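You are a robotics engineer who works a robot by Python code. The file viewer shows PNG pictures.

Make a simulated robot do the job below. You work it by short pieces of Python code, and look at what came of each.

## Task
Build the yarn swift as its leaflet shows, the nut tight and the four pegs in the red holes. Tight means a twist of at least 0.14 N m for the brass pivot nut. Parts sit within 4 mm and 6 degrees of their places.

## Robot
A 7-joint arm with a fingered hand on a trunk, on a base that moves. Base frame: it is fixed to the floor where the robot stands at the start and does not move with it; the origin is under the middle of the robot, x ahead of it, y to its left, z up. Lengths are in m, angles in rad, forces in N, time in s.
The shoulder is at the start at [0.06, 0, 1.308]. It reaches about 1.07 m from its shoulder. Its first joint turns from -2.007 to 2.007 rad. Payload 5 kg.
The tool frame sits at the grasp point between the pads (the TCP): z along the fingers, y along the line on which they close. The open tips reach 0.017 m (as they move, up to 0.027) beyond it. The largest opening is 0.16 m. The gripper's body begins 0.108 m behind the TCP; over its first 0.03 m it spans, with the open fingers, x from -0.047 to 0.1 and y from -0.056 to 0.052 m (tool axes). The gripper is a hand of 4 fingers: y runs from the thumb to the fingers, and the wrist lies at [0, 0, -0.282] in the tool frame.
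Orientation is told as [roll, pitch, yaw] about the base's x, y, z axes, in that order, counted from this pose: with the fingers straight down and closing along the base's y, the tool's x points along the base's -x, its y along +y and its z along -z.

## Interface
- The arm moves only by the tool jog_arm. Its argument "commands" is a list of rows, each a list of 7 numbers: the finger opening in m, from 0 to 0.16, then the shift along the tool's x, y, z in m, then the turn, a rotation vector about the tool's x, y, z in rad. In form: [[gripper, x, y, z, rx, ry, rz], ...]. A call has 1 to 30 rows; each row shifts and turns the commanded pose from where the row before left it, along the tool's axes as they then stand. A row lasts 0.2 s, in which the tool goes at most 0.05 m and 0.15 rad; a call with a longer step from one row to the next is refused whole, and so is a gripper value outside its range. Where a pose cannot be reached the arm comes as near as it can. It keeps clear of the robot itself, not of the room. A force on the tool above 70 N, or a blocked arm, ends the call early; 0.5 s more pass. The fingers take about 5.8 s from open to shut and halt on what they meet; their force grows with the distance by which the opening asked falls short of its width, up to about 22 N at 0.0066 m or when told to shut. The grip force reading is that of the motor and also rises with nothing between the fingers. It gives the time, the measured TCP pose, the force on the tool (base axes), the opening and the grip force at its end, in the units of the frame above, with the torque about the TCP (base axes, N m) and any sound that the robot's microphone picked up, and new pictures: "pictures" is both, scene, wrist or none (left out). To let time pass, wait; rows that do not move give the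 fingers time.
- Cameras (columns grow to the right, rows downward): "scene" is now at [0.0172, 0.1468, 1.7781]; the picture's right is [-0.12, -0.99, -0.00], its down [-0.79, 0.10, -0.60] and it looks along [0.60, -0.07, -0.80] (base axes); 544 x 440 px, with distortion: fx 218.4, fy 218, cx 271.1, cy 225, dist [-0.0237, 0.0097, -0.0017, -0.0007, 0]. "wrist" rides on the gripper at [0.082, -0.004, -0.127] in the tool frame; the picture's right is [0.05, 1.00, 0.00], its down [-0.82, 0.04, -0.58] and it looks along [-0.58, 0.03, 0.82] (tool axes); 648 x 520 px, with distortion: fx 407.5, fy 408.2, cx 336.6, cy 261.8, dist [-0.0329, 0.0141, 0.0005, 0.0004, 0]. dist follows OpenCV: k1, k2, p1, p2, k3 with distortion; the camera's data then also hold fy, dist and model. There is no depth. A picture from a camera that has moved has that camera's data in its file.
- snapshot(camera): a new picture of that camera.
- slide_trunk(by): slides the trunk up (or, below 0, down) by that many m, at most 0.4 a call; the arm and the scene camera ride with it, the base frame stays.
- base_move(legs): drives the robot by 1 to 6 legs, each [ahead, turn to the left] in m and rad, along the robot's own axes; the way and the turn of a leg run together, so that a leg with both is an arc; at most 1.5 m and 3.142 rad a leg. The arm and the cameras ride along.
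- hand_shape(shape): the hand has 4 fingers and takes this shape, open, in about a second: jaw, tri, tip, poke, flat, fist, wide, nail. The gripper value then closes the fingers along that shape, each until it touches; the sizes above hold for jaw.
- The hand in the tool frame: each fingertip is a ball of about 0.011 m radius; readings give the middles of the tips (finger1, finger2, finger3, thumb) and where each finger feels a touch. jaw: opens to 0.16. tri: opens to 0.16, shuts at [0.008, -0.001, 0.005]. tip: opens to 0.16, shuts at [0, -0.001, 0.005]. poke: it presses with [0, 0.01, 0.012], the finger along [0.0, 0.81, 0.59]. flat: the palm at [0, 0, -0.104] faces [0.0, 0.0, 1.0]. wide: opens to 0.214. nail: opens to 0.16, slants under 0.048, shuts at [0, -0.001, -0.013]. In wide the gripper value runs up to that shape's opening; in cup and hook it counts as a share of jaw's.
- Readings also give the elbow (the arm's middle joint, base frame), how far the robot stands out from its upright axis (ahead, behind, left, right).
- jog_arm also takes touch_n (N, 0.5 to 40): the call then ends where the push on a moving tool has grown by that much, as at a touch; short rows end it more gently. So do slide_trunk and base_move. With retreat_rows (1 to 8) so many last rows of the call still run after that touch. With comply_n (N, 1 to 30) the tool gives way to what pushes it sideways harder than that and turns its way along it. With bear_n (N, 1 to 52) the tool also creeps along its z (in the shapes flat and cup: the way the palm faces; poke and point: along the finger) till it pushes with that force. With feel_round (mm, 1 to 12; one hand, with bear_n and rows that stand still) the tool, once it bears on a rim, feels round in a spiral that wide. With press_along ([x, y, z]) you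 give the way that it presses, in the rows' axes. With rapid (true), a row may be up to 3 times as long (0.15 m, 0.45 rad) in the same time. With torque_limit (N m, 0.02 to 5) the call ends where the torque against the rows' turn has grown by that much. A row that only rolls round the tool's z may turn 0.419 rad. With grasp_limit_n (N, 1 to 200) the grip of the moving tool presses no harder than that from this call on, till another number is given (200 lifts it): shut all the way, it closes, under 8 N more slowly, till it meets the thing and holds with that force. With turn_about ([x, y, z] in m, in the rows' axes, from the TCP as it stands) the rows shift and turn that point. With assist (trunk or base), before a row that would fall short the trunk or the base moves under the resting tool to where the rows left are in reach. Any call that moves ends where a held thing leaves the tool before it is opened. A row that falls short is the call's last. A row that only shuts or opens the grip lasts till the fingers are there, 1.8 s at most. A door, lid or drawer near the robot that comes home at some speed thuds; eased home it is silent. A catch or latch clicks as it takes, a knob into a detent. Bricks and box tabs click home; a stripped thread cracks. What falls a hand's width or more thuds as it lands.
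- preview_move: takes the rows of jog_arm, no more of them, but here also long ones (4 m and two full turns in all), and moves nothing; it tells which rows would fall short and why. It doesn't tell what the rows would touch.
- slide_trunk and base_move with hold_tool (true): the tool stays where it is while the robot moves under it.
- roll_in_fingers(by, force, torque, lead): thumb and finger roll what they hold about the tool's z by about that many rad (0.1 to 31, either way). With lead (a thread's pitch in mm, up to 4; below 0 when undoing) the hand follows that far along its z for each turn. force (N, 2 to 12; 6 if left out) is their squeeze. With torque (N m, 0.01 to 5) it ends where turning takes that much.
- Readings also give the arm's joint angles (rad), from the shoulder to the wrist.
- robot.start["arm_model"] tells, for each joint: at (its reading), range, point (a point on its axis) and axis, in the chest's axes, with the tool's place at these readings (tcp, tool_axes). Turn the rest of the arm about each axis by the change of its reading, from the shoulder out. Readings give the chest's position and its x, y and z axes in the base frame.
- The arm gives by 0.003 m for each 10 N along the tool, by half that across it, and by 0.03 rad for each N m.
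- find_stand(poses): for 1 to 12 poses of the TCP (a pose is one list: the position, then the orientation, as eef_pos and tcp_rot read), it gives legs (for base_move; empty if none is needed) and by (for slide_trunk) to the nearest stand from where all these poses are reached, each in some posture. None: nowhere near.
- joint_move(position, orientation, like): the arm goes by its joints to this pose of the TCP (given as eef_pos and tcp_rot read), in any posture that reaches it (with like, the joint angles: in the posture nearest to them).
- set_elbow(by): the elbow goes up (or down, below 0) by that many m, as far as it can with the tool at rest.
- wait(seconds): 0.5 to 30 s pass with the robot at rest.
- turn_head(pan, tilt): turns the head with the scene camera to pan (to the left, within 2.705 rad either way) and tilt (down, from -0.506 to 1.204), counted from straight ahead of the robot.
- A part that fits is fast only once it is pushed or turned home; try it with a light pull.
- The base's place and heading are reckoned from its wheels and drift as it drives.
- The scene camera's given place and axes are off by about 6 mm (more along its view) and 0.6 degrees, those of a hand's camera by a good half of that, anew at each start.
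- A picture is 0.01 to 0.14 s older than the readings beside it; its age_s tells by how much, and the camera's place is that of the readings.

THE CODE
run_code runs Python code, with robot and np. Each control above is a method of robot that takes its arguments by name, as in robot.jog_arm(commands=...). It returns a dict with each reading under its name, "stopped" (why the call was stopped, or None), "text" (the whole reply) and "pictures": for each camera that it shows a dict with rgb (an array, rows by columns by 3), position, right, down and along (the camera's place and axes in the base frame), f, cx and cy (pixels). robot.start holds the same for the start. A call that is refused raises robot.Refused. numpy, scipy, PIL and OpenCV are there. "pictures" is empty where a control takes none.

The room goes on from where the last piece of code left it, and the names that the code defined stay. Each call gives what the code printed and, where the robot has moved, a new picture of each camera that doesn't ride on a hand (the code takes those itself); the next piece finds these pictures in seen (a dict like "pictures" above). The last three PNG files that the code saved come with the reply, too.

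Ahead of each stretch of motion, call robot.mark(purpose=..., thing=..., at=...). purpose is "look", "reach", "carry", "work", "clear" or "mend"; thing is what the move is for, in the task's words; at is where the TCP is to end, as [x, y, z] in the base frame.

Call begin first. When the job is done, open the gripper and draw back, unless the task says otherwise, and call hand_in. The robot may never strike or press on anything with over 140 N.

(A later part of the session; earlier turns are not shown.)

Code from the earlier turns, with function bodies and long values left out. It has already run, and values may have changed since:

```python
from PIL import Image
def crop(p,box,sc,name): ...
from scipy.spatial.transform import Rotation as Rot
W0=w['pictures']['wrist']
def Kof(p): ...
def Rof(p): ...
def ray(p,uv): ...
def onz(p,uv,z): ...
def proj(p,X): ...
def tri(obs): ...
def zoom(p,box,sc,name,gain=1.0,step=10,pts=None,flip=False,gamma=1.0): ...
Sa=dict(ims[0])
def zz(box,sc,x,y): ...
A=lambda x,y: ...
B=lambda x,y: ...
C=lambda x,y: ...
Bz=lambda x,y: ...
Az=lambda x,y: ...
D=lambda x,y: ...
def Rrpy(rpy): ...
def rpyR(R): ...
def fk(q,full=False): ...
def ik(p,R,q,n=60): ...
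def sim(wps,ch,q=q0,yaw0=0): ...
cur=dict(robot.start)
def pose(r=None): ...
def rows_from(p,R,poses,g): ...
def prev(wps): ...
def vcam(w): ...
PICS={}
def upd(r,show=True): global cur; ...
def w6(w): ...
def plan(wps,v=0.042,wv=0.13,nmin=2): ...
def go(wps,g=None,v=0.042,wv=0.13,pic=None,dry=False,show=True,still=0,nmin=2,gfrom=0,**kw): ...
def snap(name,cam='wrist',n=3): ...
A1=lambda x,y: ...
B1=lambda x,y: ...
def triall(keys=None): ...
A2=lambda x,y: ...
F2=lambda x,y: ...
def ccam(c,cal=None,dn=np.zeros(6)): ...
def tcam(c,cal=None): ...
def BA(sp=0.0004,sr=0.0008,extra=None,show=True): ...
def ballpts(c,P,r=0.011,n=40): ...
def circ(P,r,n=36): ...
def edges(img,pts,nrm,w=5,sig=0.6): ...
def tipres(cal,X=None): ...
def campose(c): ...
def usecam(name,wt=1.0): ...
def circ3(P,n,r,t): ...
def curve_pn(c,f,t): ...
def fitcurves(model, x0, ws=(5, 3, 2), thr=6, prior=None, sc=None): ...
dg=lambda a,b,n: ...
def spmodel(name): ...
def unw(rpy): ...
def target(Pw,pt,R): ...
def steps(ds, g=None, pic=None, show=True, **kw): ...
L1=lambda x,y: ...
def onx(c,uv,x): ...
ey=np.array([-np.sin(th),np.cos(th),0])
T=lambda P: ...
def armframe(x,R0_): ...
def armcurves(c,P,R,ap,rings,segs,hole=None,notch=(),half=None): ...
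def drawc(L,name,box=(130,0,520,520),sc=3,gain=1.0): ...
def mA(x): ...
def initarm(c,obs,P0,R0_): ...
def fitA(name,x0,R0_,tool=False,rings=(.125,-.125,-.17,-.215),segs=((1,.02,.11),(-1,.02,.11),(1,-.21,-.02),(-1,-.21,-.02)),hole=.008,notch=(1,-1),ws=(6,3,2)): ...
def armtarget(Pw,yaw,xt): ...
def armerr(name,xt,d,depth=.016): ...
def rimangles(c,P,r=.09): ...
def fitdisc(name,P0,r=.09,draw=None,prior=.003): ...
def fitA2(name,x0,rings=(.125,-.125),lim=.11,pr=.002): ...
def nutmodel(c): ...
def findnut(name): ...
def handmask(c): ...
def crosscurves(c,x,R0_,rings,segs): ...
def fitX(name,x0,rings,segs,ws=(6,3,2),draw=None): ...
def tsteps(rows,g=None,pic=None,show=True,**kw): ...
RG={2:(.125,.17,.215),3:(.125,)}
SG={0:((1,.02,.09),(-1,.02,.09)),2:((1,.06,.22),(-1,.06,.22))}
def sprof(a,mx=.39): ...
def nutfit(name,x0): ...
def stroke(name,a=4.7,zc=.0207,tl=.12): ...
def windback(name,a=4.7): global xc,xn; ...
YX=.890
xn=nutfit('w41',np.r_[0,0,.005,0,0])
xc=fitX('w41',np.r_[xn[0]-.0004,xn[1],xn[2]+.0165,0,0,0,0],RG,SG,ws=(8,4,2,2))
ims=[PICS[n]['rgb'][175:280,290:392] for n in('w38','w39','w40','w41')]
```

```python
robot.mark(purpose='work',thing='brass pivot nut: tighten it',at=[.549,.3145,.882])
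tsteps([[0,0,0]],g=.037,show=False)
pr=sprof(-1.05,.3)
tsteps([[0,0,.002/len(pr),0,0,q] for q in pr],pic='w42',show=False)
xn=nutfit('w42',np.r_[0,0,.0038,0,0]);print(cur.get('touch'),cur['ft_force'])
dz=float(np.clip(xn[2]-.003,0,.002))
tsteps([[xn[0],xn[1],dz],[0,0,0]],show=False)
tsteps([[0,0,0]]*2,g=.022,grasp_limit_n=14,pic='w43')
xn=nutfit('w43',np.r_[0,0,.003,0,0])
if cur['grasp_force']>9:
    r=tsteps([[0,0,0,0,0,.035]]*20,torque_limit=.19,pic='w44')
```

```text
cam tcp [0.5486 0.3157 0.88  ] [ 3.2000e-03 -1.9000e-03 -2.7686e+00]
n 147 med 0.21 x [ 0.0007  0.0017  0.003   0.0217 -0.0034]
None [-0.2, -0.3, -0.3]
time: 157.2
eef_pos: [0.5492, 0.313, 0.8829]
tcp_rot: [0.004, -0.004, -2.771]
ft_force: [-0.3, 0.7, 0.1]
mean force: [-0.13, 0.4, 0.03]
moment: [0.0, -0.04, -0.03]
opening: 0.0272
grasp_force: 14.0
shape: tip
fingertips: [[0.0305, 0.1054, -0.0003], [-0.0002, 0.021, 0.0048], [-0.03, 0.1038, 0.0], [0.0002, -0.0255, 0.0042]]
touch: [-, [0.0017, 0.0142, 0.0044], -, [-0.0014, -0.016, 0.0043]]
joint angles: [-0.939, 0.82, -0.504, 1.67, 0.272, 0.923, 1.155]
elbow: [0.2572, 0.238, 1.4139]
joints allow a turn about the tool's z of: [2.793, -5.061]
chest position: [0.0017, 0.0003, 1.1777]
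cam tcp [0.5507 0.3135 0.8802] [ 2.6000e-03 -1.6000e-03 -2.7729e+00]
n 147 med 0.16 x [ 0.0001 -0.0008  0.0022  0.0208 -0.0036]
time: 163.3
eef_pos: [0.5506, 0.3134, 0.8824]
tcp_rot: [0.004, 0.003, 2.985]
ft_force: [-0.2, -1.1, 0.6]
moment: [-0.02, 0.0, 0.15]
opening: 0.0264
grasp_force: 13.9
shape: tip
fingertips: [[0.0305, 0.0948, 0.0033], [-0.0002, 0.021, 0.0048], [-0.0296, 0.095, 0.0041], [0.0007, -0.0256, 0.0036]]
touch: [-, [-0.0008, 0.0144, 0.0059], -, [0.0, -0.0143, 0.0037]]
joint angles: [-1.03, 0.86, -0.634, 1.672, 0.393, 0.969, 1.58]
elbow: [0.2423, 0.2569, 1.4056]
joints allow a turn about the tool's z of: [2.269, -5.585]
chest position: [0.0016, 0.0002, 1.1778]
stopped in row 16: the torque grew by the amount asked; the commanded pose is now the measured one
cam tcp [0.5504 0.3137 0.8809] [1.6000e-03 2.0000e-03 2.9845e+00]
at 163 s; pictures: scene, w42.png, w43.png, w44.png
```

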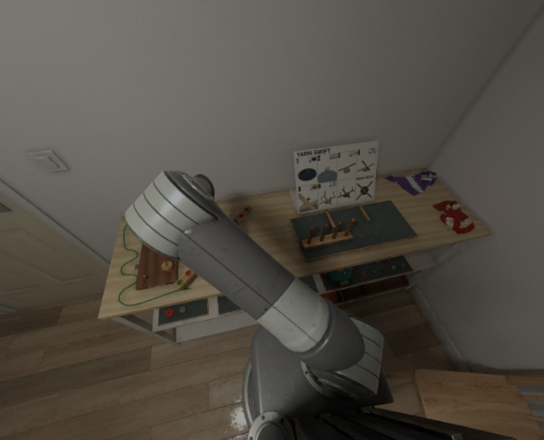

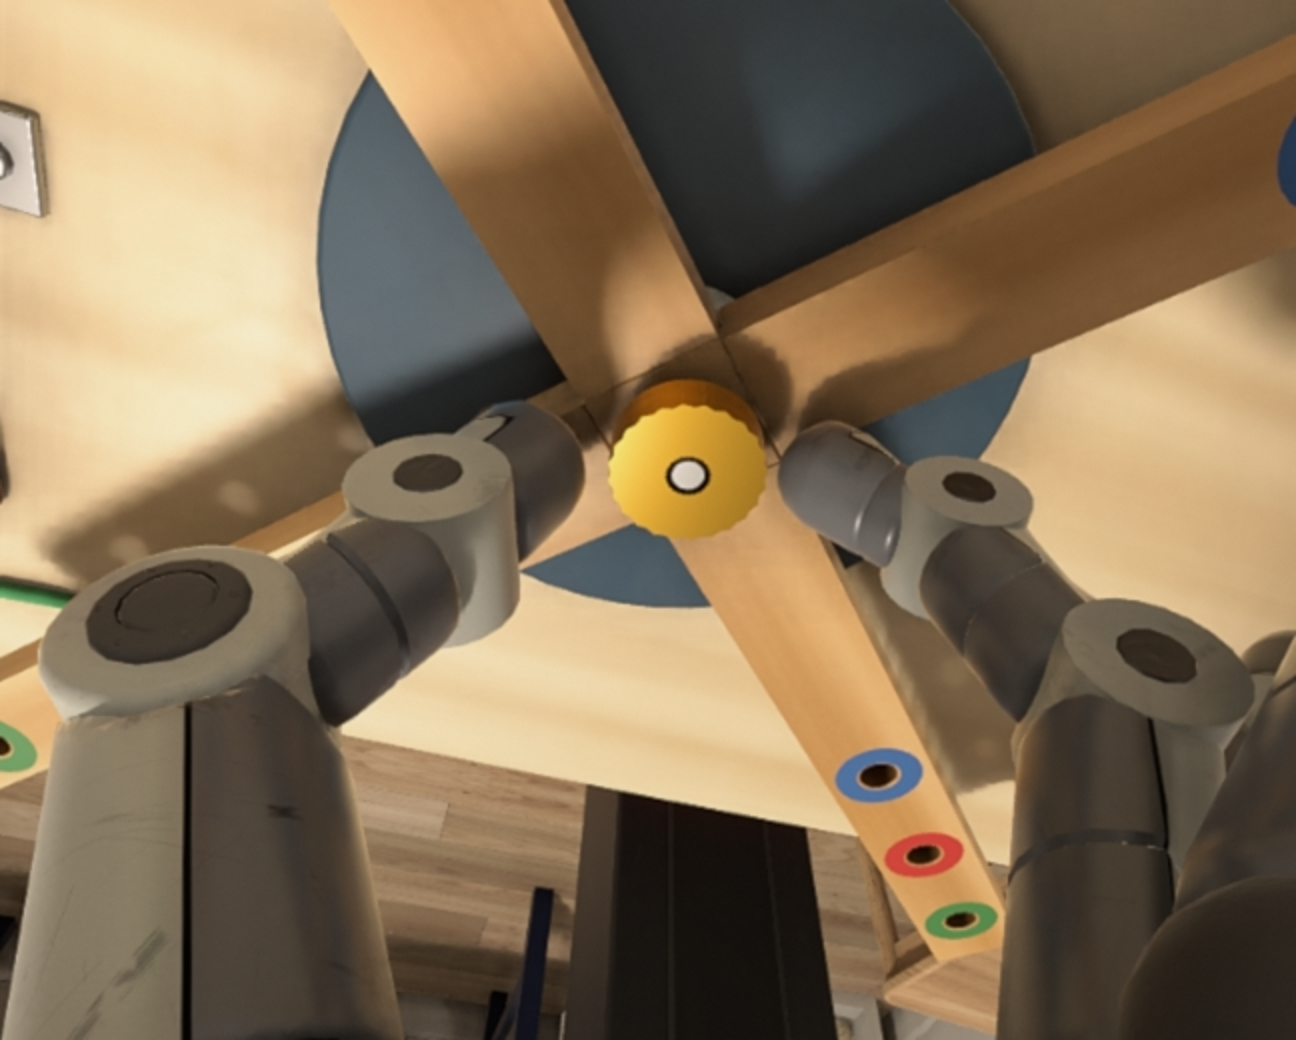

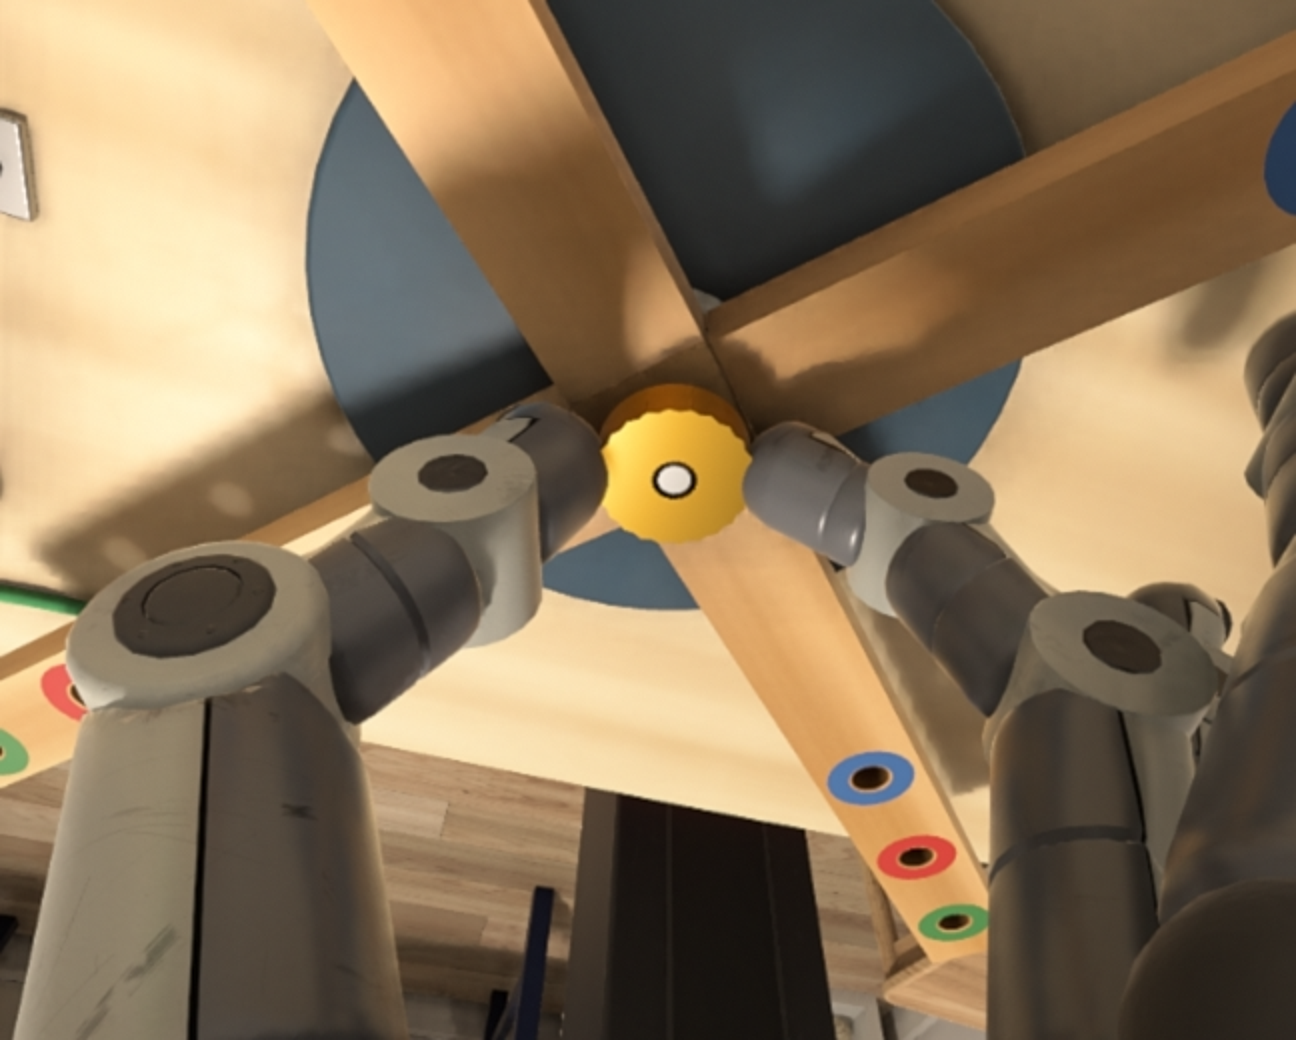

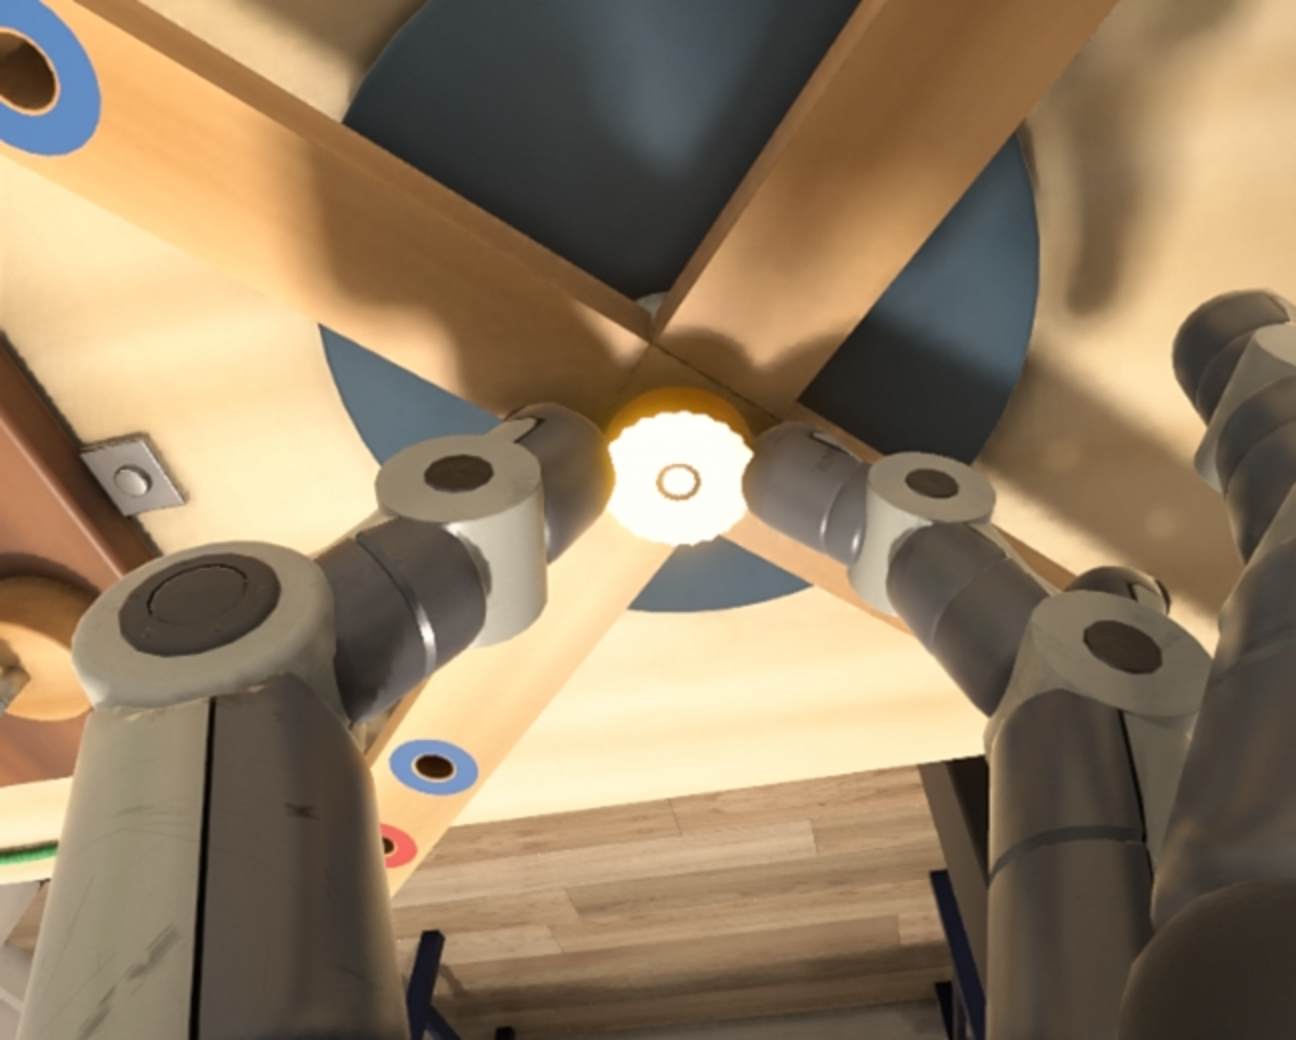

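```python
r=tsteps([[0,0,0,0,0,.035]]*5+[[0,0,0]]*2,pic='w45')
print([robot.wait(seconds=.5)['moment'] for i in range(2)])
```

```text
time: 164.7
eef_pos: [0.5507, 0.3134, 0.8823]
tcp_rot: [0.005, 0.004, 2.816]
ft_force: [0.7, -0.6, 0.3]
mean force: [0.34, -0.37, 0.35]
moment: [-0.05, -0.03, 0.15]
opening: 0.0269
grasp_force: 13.9
shape: tip
fingertips: [[0.0305, 0.0948, 0.0033], [0.0005, 0.0222, 0.0067], [-0.0296, 0.095, 0.0041], [0.0007, -0.0256, 0.0036]]
touch: [-, [-0.0019, 0.0146, 0.0047], -, [-0.0002, -0.015, 0.0034]]
joint angles: [-1.058, 0.88, -0.677, 1.669, 0.424, 0.993, 1.717]
elbow: [0.2373, 0.2635, 1.4027]
joints allow a turn about the tool's z of: [2.094, -5.76]
chest position: [0.0017, 0.0002, 1.1778]
cam tcp [0.5494 0.314  0.8812] [0.0053 0.0044 2.8167]
[[-0.04, -0.04, 0.19], [-0.03, -0.02, 0.18]]
at 166 s; pictures: scene, w45.png
```

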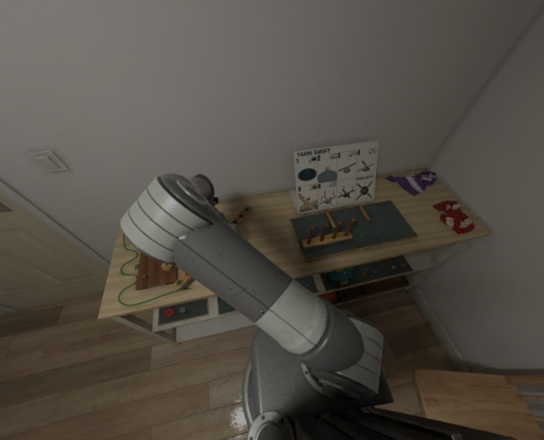

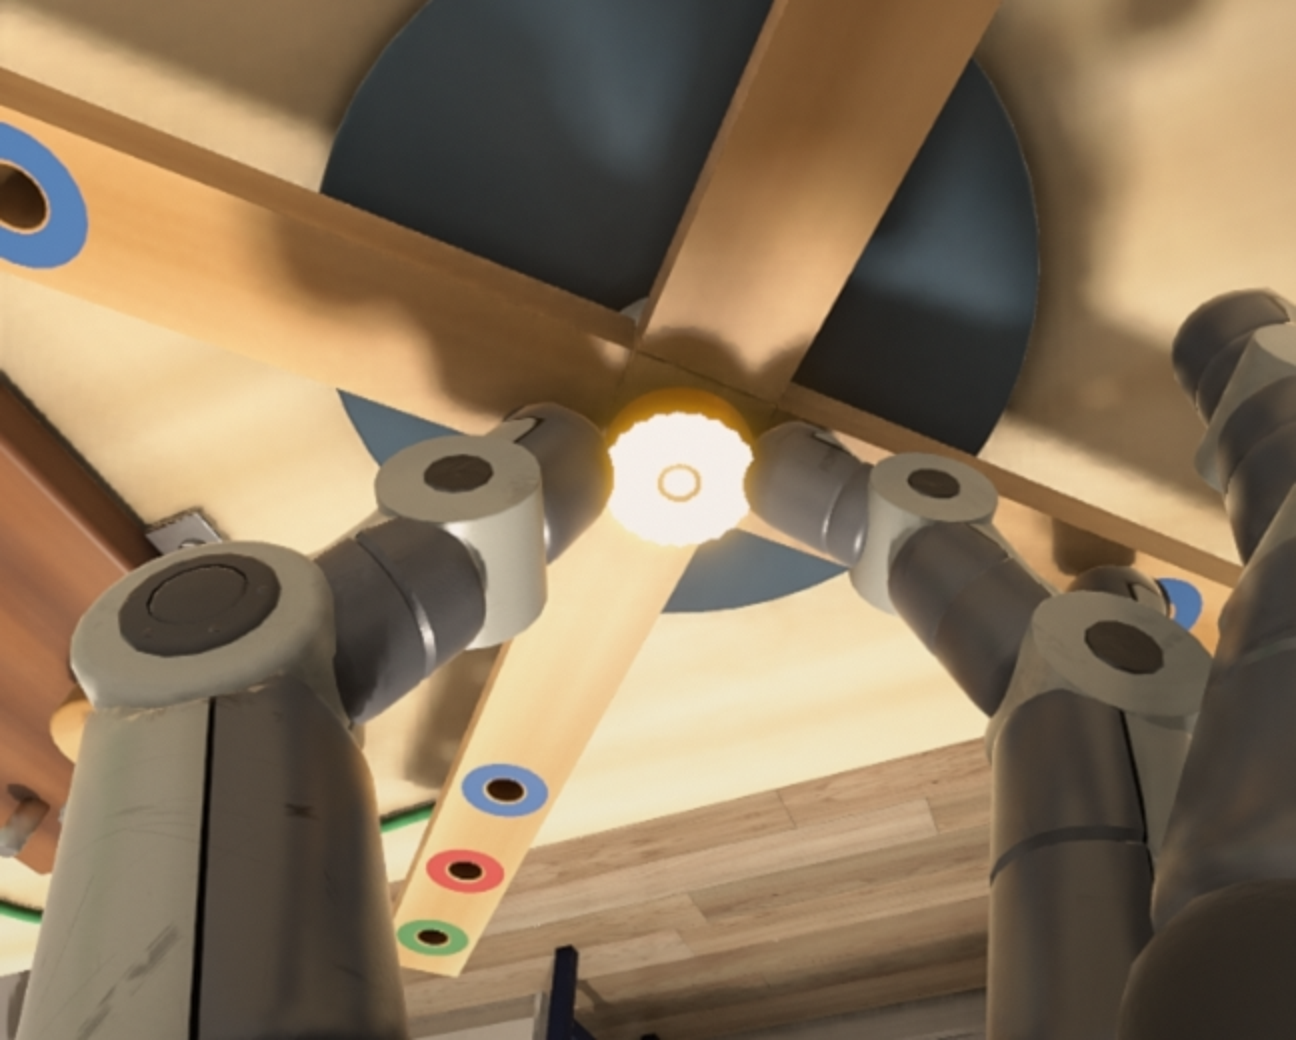

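```python
c1=ccam(PICS['w1']);c9=ccam(PICS['w9']);c2=ccam(PICS['w2'])
for uv in(B1(604,312),B1(870,368),B1(1124,422)):print('w1',onz(c1,uv,.8288).round(4))
for uv in(F2(867,838),F2(838,925),F2(812,996)):print('w9',onz(c9,uv,.8288).round(4))
for uv in(C(472,752),C(383,772),C(292,792),C(199,812)):print('s',onz(Sa,uv,.8288).round(4))
zoom(c2,(445,285,525,430),7,'a.png',gain=1.3)
zoom(PICS['w20'],(560,45,645,95),12,'b.png')
ct=tcam(PICS['w45']);Rz=Rot.from_rotvec([0,0,.355]).as_matrix()
x0=initarm(ct,[([-.125,0,0],F2(505,790)),([-.17,0,0],F2(465,871)),([-.215,0,0],F2(432,937)),([0,-.125,0],F2(17,196)),([0,0,-.0163],F2(678.5,482.5))],[0,0,.019],Rz)
p,Rt=campose(PICS['w45']);P,R=armframe(x0,Rz);print((p+Rt@P).round(4),rpyR(Rt@R).round(4))
```

```text
w1 [ 0.5383 -0.2582  0.8288]
w1 [ 0.5318 -0.1984  0.8288]
w1 [ 0.5252 -0.1383  0.8288]
w9 [ 0.5314 -0.2012  0.8288]
w9 [ 0.5247 -0.1423  0.8288]
w9 [ 0.5188 -0.0821  0.8288]
s [ 0.5394 -0.2618  0.8288]
s [ 0.5324 -0.2018  0.8288]
s [ 0.5256 -0.1416  0.8288]
s [ 0.5191 -0.0812  0.8288]
init [-0.0017 -0.0002  0.0203  0.0034 -0.0106  0.0027] 0.34
[0.5479 0.3145 0.8609] [ 0.     -0.0046  2.4589]
at 166 s; pictures: a.png, b.png
```

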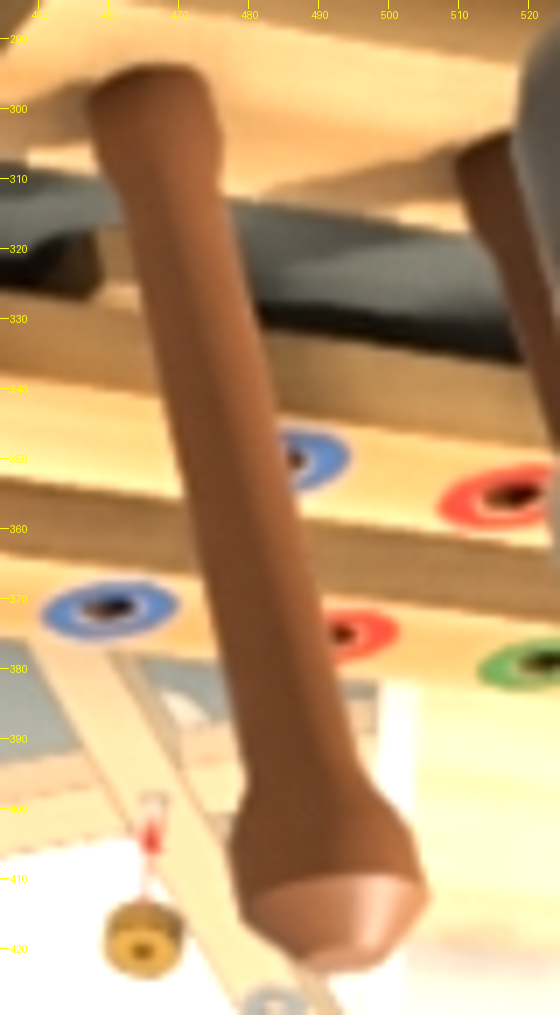

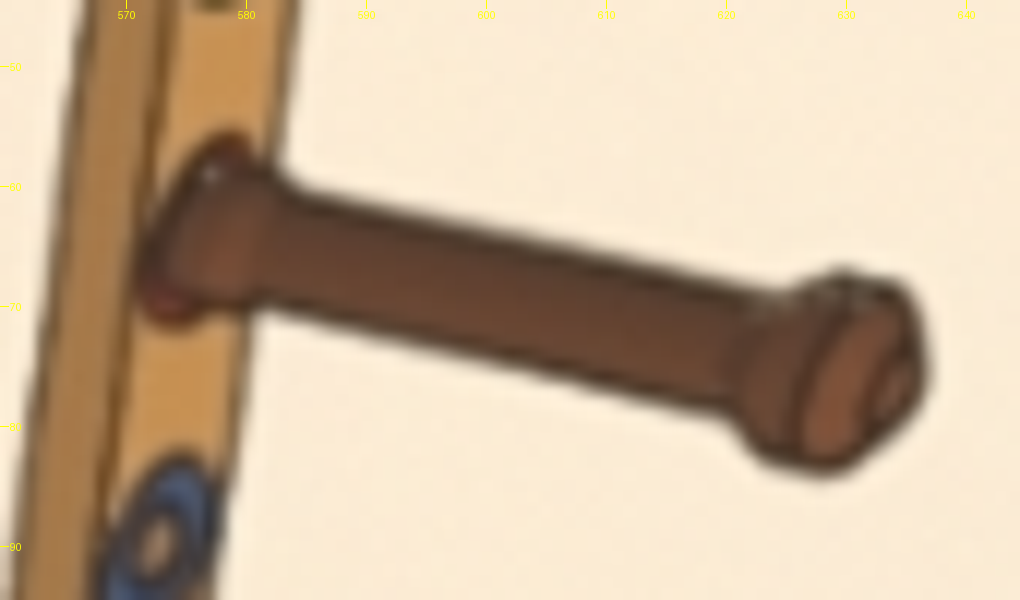

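```python
PEG=[np.array(v) for v in([.5185,-.0805,.8288],[.525,-.140,.8288],[.5317,-.200,.8288],[.5383,-.2595,.8288])]
YP=4.826
robot.mark(purpose='clear',thing='brass pivot nut',at=[.55,.31,.92])
tsteps([[0,0,0]],g=.037,show=False,pic='w46')
h=PEG[0]+.036*ey;tg=[h[0],h[1],.925,YP]
robot.mark(purpose='reach',thing='first peg',at=[PEG[0][0],PEG[0][1],.923])
go([[.55,.312,.912,2.85],[.54,.24,.935,3.35],[.52,.05,.93,4.45],tg],g=.034,gfrom=4,pic='w47');usecam('w47')
```

```text
cam tcp [0.5504 0.3133 0.8817] [0.0046 0.0035 2.8126]
time: 171.3
eef_pos: [0.5118, -0.0449, 0.9258]
tcp_rot: [0.004, 0.008, -1.46]
ft_force: [0.5, 0.6, -0.8]
moment: [0.03, 0.01, 0.0]
opening: 0.0339
grasp_force: 0.0
shape: tip
fingertips: [[0.0305, 0.1228, -0.0125], [0.0005, 0.0267, 0.0068], [-0.0303, 0.1252, -0.0154], [0.0, -0.029, 0.0036]]
joint angles: [-0.112, 0.45, -0.243, 2.11, 0.023, 0.695, -0.564]
elbow: [0.2633, 0.0107, 1.5095]
joints allow a turn about the tool's z of: [5.061, -3.316]
chest position: [0.0016, 0.0001, 1.1778]
cam tcp [ 0.5111 -0.0431  0.9251] [ 0.0043  0.0078 -1.4608]
at 171 s; pictures: scene, w46.png, w47.png
```

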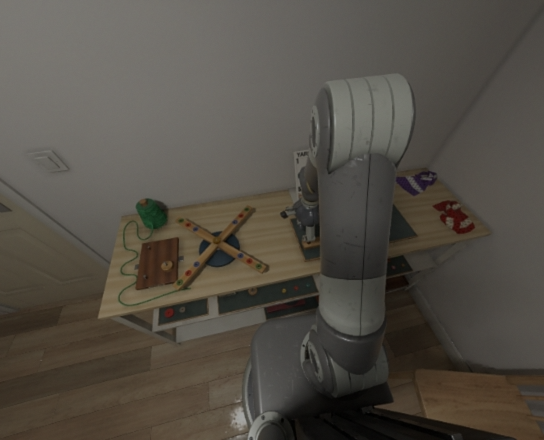

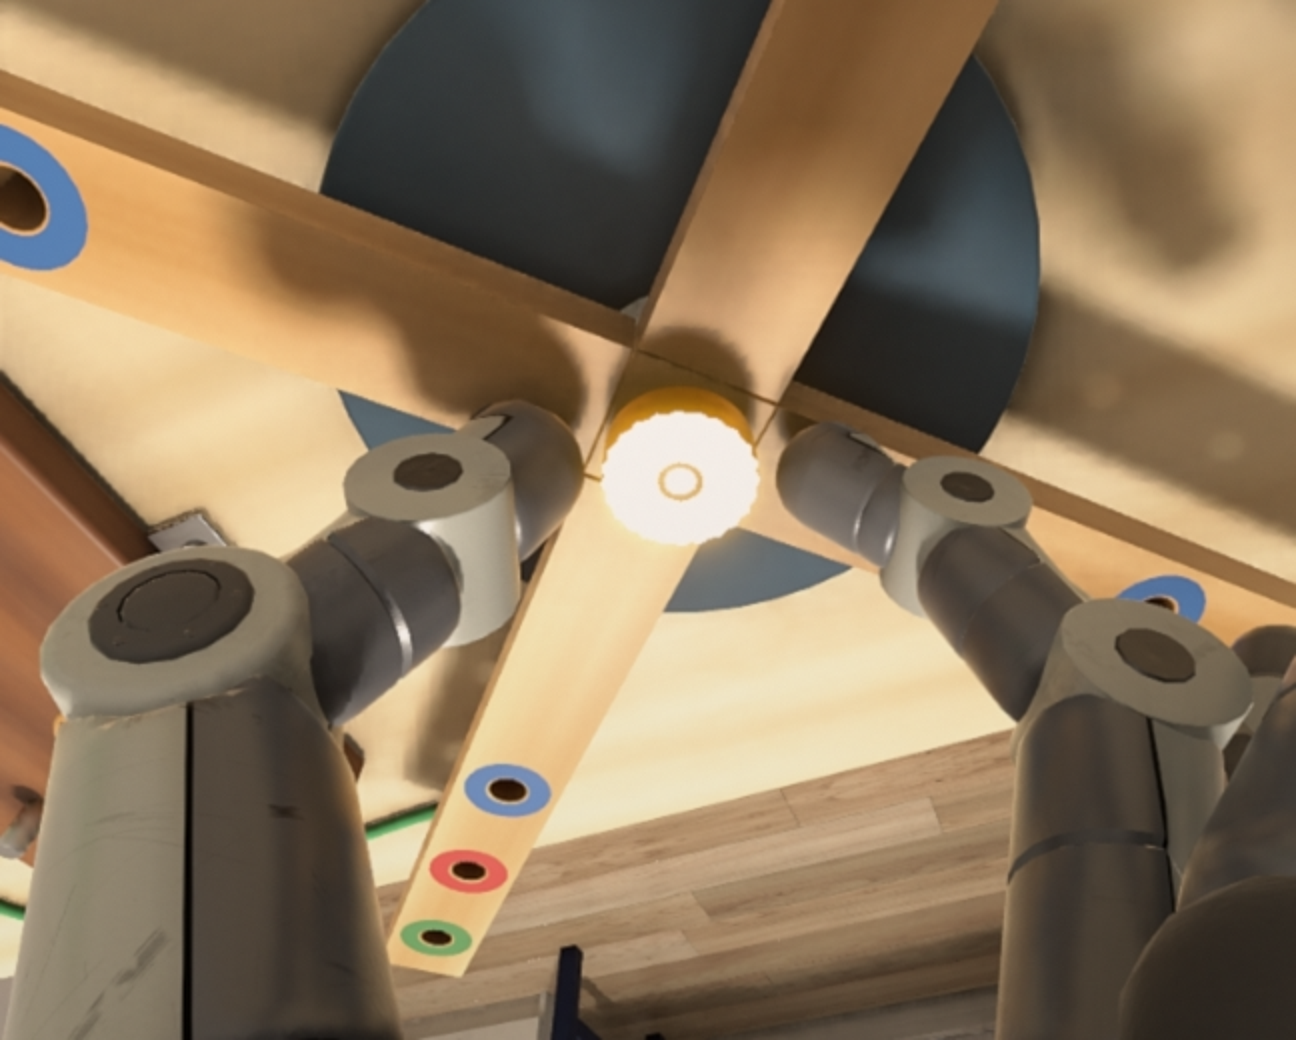

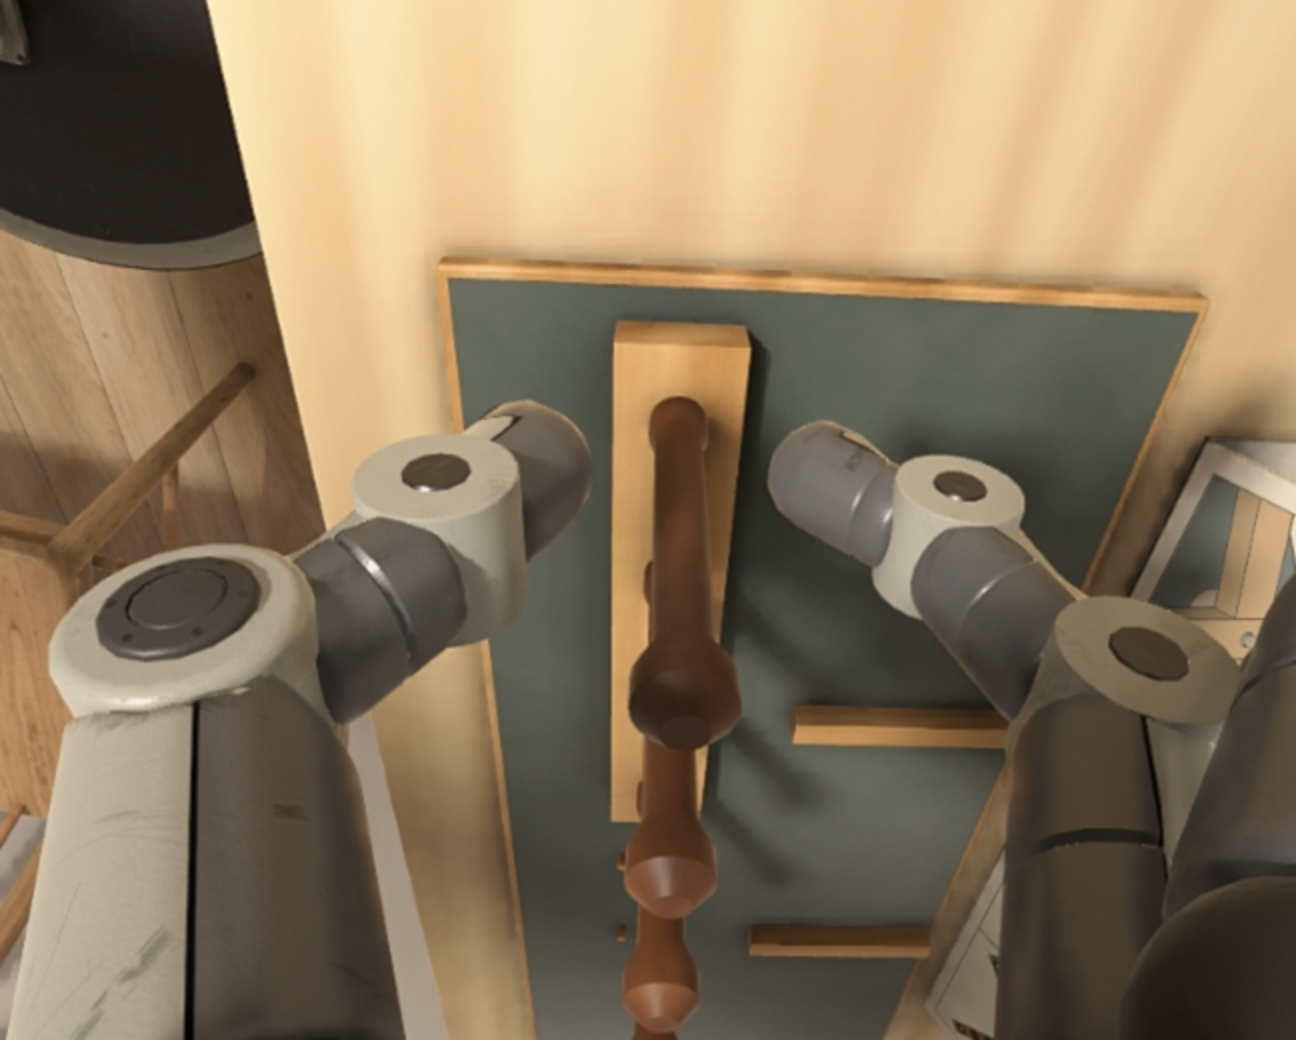

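```python
c=ccam(PICS['w47'])
tops=[F2(685,733),F2(671,906),F2(662,1022)]
X,e=tri([(c,tops[2]),(c1,B1(1022,852))]);print('peg2 top',X.round(4),e)
X,e=tri([(c,F2(612,821)),(c1,B1(525,207)),(ccam(W0),B(415,313))]);print('rack corner',X.round(4),e)
for z in(.946,.948,.950):print(z,[onz(c,u,z).round(4) for u in tops])
print([onz(c,u,.8285).round(4) for u in(F2(614,342),F2(751,347),F2(612,821),F2(679,397))])
b=onz(c,tops[0],.948)
pts=np.vstack([proj(c,circ([b[0],b[1],z],r,24)) for z,r in((.948,.0045),(.8285,.008),(.942,.011))])
zoom(c,(300,185,385,385),6,'a.png',gain=1.8,pts=pts)
```

```text
peg2 top [ 0.5318 -0.2004  0.95  ] [array([-0.2, -0.3]), array([-0.1,  0.1])]
rack corner [ 0.5211 -0.2873  0.8282] [array([-0.4, -0.2]), array([-0.5,  0.2]), array([ 0.2, -0. ])]
0.946 [array([ 0.5191, -0.0859,  0.946 ]), array([ 0.5262, -0.1484,  0.946 ]), array([ 0.5334, -0.21  ,  0.946 ])]
0.948 [array([ 0.5187, -0.0835,  0.948 ]), array([ 0.5257, -0.1449,  0.948 ]), array([ 0.5327, -0.2053,  0.948 ])]
0.95 [array([ 0.5182, -0.0812,  0.95  ]), array([ 0.5251, -0.1414,  0.95  ]), array([ 0.532 , -0.2007,  0.95  ])]
[array([ 0.4955, -0.0577,  0.8285]), array([ 0.5352, -0.053 ,  0.8285]), array([ 0.5214, -0.2871,  0.8285]), array([ 0.517 , -0.0722,  0.8285])]
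at 171 s; pictures: a.png
```

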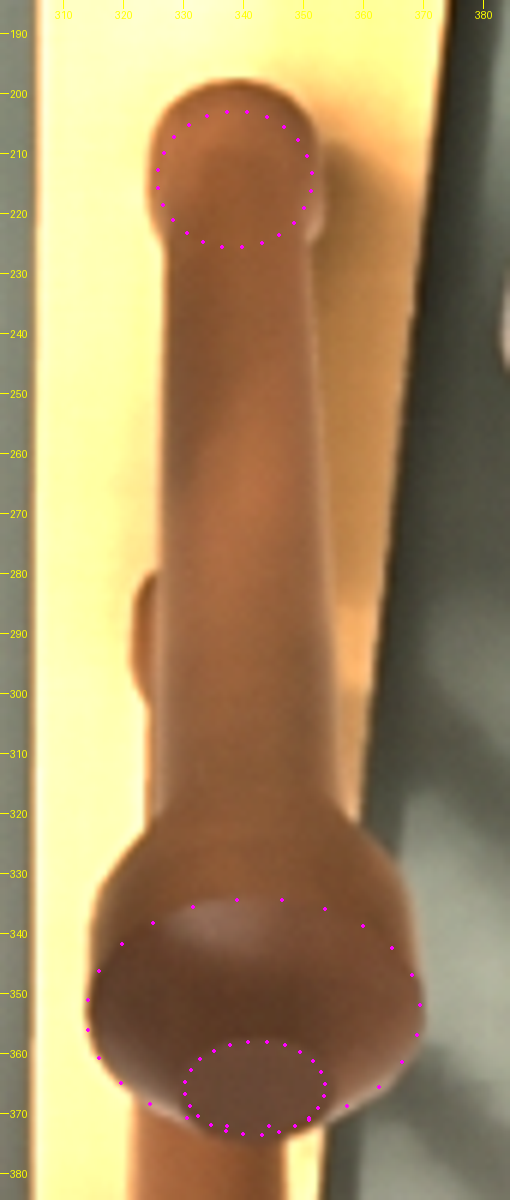

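```python
LP=.1215
def pegmodel(c,kn=True):
    # x: top centre (3), slopes of the axis (2), in a frame whose z points down the peg
    def m(x):
        n=np.array([x[3],x[4],1.]);n/=np.linalg.norm(n);T_=np.array(x[:3])
        d=c['position']-T_;d=d-n*(d@n);D_=np.linalg.norm(d);d/=D_;s=np.cross(n,d);L=[]
        for sg in(1,-1):
            o=.0065*(d*.0065/D_+sg*s*np.sqrt(1-(.0065/D_)**2))
            L.append((c,lambda t,o=o:T_+o+np.outer(t,n),np.linspace(.045,.095,14)))
        L.append((c,lambda t:circ3(T_+n*LP,n,.009,t),dg(-75,75,16)))
        L.append((c,lambda t:circ3(T_+n*.006,n,.011,t),np.r_[dg(88,135,8),dg(225,272,8)]))
        L.append((c,lambda t:circ3(T_+n*.006,n,.011,t),dg(-40,40,8)))
        L.append((c,lambda t:circ3(T_,n,.0045,t),dg(0,340,18)))
        return L
    return m
ct=tcam(PICS['w47']);p,Rt=campose(PICS['w47']);n_=Rt.T@[0,0,-1]
xp=fitcurves(pegmodel(ct),np.r_[Rt.T@(np.array([.5182,-.0812,.95])-p),n_[:2]],ws=(3,2,2),prior=[.003,.003,.001,.02,.02],thr=2.5)
print((p+Rt@xp[:3]).round(4))
G=p+Rt@(xp[:3]+.03*np.array([xp[3],xp[4],1]))
tg=[G[0],G[1],.9245,YP]
go([tg],g=.024,v=.014,pic='w48',show=False);usecam('w48')
ct=tcam(PICS['w48']);xp=fitcurves(pegmodel(ct),np.r_[0,0,-.0255,0,0],ws=(8,4,2,2),prior=[.005,.005,.002,.003,.003],thr=2.5)
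drawc(pegmodel(ct)(xp),'a.png',box=(280,100,400,330),sc=5,gain=1.8)
```

```text
n 85 med 0.31 x [-0.0373  0.0032 -0.0264 -0.0105 -0.0107]
[ 0.5183 -0.0801  0.9512]
cam tcp [ 0.5195 -0.0801  0.9232] [-0.0052  0.0024 -1.461 ]
n 91 med 0.62 x [ 0.0003  0.0012 -0.0271 -0.0009  0.0055]
at 173 s; pictures: scene, w48.png, a.png
```

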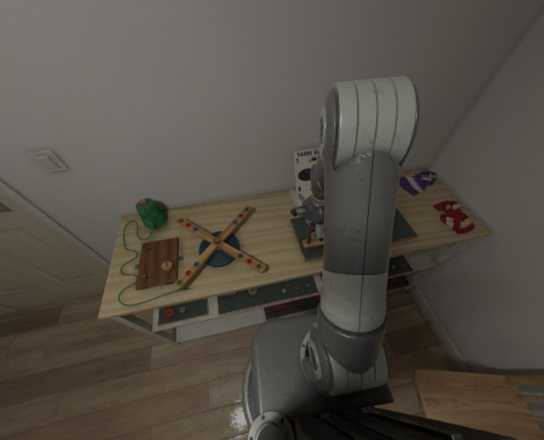

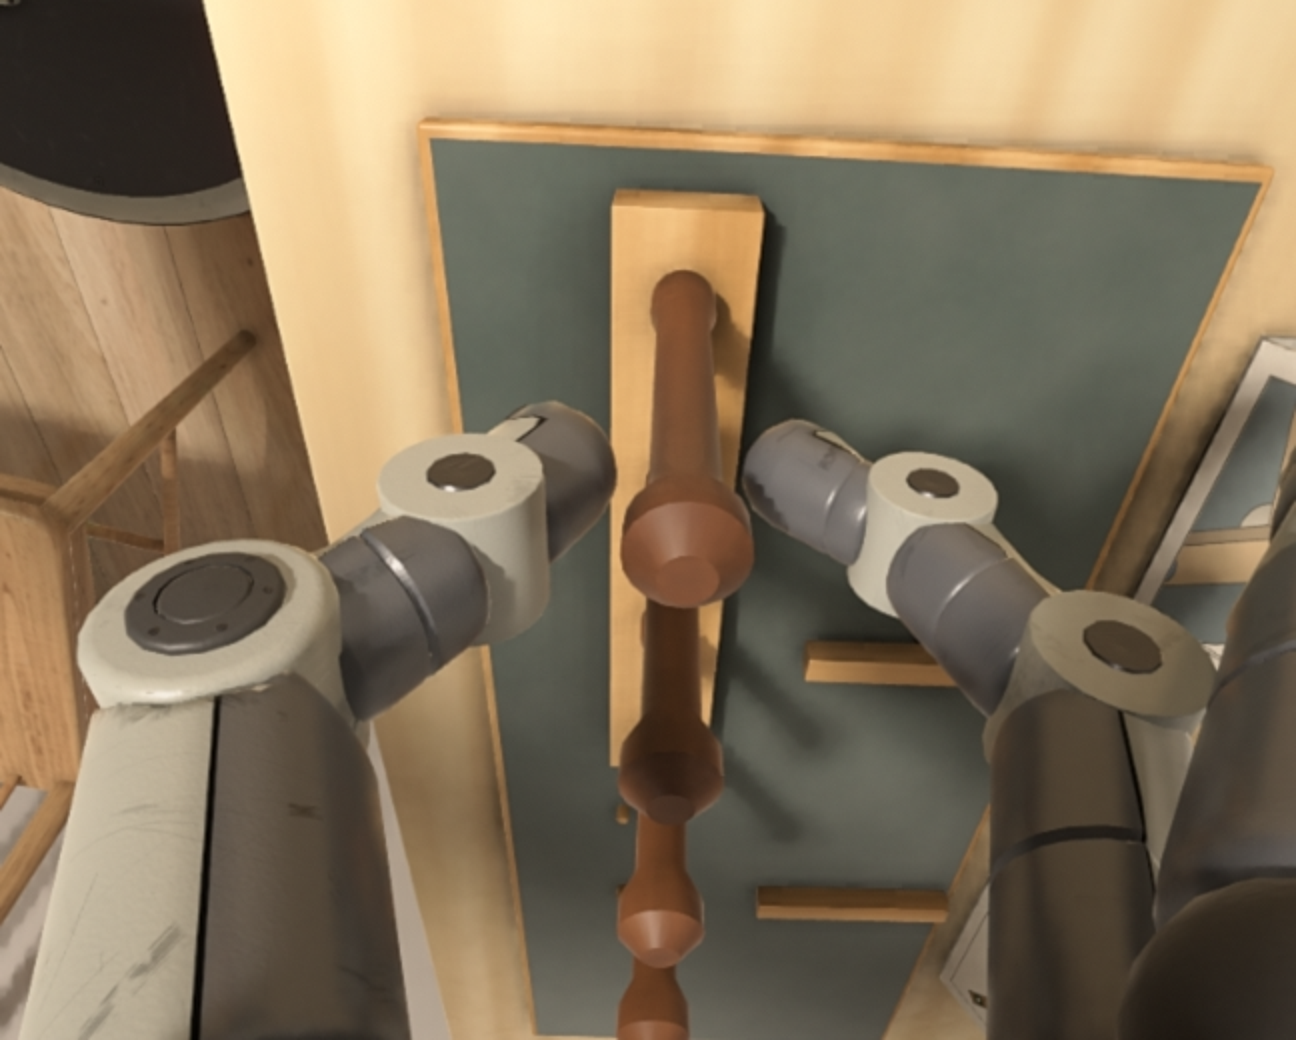

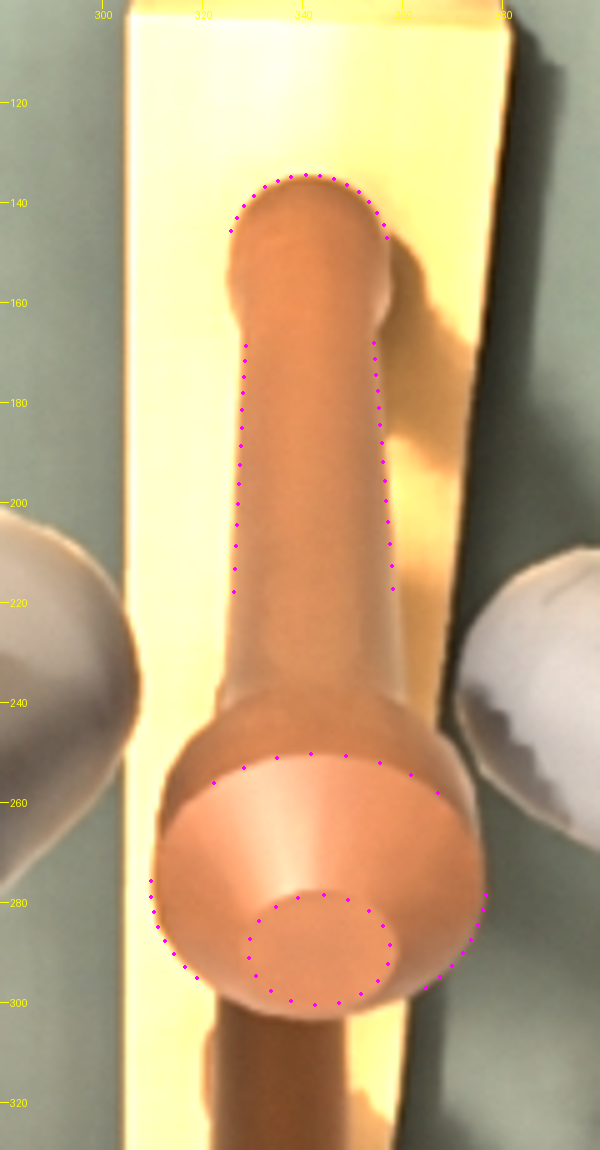

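```python
def pegmodel(c,rs=.00695,rb=.0089,rk=.0108,rt=.0048):
    def m(x):
        n=np.array([x[3],x[4],1.]);n/=np.linalg.norm(n);T_=np.array(x[:3])
        d=c['position']-T_;d=d-n*(d@n);D_=np.linalg.norm(d);d/=D_;s=np.cross(n,d);L=[]
        for sg in(1,-1):
            o=rs*(d*rs/D_+sg*s*np.sqrt(1-(rs/D_)**2))
            L.append((c,lambda t,o=o:T_+o+np.outer(t,n),np.linspace(.055,.095,12)))
        L.append((c,lambda t:circ3(T_+n*LP,n,rb,t),np.r_[dg(-78,-25,10),dg(25,78,10)]))
        L.append((c,lambda t:circ3(T_+n*.006,n,rk,t),np.r_[dg(88,135,8),dg(225,272,8)]))
        L.append((c,lambda t:circ3(T_+n*.006,n,rk,t),dg(-40,40,8)))
        L.append((c,lambda t:circ3(T_,n,rt,t),dg(0,340,18)))
        return L
    return m
def fitpeg(name,x0,pz=.0001,pt=.05,draw=None):
    ct=tcam(PICS[name]);x=fitcurves(pegmodel(ct),x0,ws=(7,4,2,2),prior=[.005,.005,pz,pt,pt],thr=2.5)
    if draw:drawc(pegmodel(ct)(x),draw,box=(280,90,400,320),sc=5,gain=1.5)
    return x
p,Rt=campose(PICS['w48']);n_=Rt.T@[0,0,-1]
xp=fitpeg('w48',np.r_[xp[:3],n_[:2]],pz=.003,pt=.0005);print(n_)
CR=np.array([.5487,.3146,.862]);YAx=2.459
HOLE=[CR+.17*np.array([np.cos(a),np.sin(a),0]) for a in(YAx-np.pi/2,YAx,YAx+np.pi,YAx+np.pi/2)];print(np.round(HOLE,4))
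tsteps([[xp[0]*.7,xp[1]*.7,0],[0,0,0]],g=.006,grasp_limit_n=14,pic='w49');xp=fitpeg('w49',xp-[0,.001,0,0,0])
if cur['grasp_force']>6:
    robot.mark(purpose='carry',thing='first peg to a red hole',at=list(HOLE[0]+[0,0,.095]))
    steps([[0,0,.004],[0,0,.008],[0,0,.012],[0,0,.012]],pic='w50');xp=fitpeg('w50',xp,draw='a.png')
```

```text
n 91 med 0.12 x [ 0.0014  0.0011 -0.0285 -0.0058  0.0057]
[-0.00244206  0.00519738  0.99998351]
[[0.6559 0.4465 0.862 ]
 [0.4168 0.4218 0.862 ]
 [0.6806 0.2074 0.862 ]
 [0.4415 0.1827 0.862 ]]
time: 173.7
eef_pos: [0.5182, -0.08, 0.923]
tcp_rot: [-0.006, -0.001, -1.462]
ft_force: [-0.3, -0.3, -0.1]
moment: [0.01, 0.02, 0.0]
opening: 0.0098
grasp_force: 13.4
shape: tip
fingertips: [[0.0307, 0.1201, -0.0114], [-0.0005, 0.0151, 0.0058], [-0.0302, 0.1209, -0.0113], [-0.0001, -0.0188, 0.004]]
touch: [-, [-0.0013, 0.0066, 0.0061], -, [-0.001, -0.0068, 0.0038]]
joint angles: [-0.044, 0.48, -0.251, 2.066, 0.007, 0.724, -0.634]
elbow: [0.2703, 0.0006, 1.5056]
joints allow a turn about the tool's z of: [5.236, -3.142]
chest position: [0.0017, -0.0, 1.1778]
cam tcp [ 0.5178 -0.0802  0.9229] [-6.600e-03  4.000e-04 -1.461e+00]
n 90 med 0.13 x [ 0.0005  0.0004 -0.0288 -0.0049 -0.005 ]
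time: 175.0
eef_pos: [0.5179, -0.0819, 0.96]
tcp_rot: [-0.006, -0.001, -1.462]
ft_force: [-0.5, 0.4, 0.4]
moment: [0.01, -0.01, -0.03]
opening: 0.0098
grasp_force: 13.5
shape: tip
fingertips: [[0.0301, 0.1029, 0.0004], [-0.0005, 0.0151, 0.0058], [-0.0299, 0.0933, 0.0037], [0.0002, -0.0171, 0.0038]]
touch: [-, [-0.0016, 0.0075, 0.0068], -, [-0.001, -0.006, 0.0034]]
joint angles: [-0.058, 0.408, -0.271, 2.053, -0.052, 0.819, -0.637]
elbow: [0.2484, 0.0002, 1.5173]
joints allow a turn about the tool's z of: [5.585, -3.142]
chest position: [0.0018, -0.0, 1.1777]
cam tcp [ 0.5185 -0.0809  0.9592] [-4.6000e-03  7.0000e-04 -1.4627e+00]
n 91 med 0.17 x [ 0.0004  0.0011 -0.0291 -0.0051 -0.0197]
at 175 s; pictures: scene, w49.png, w50.png, a.png
```

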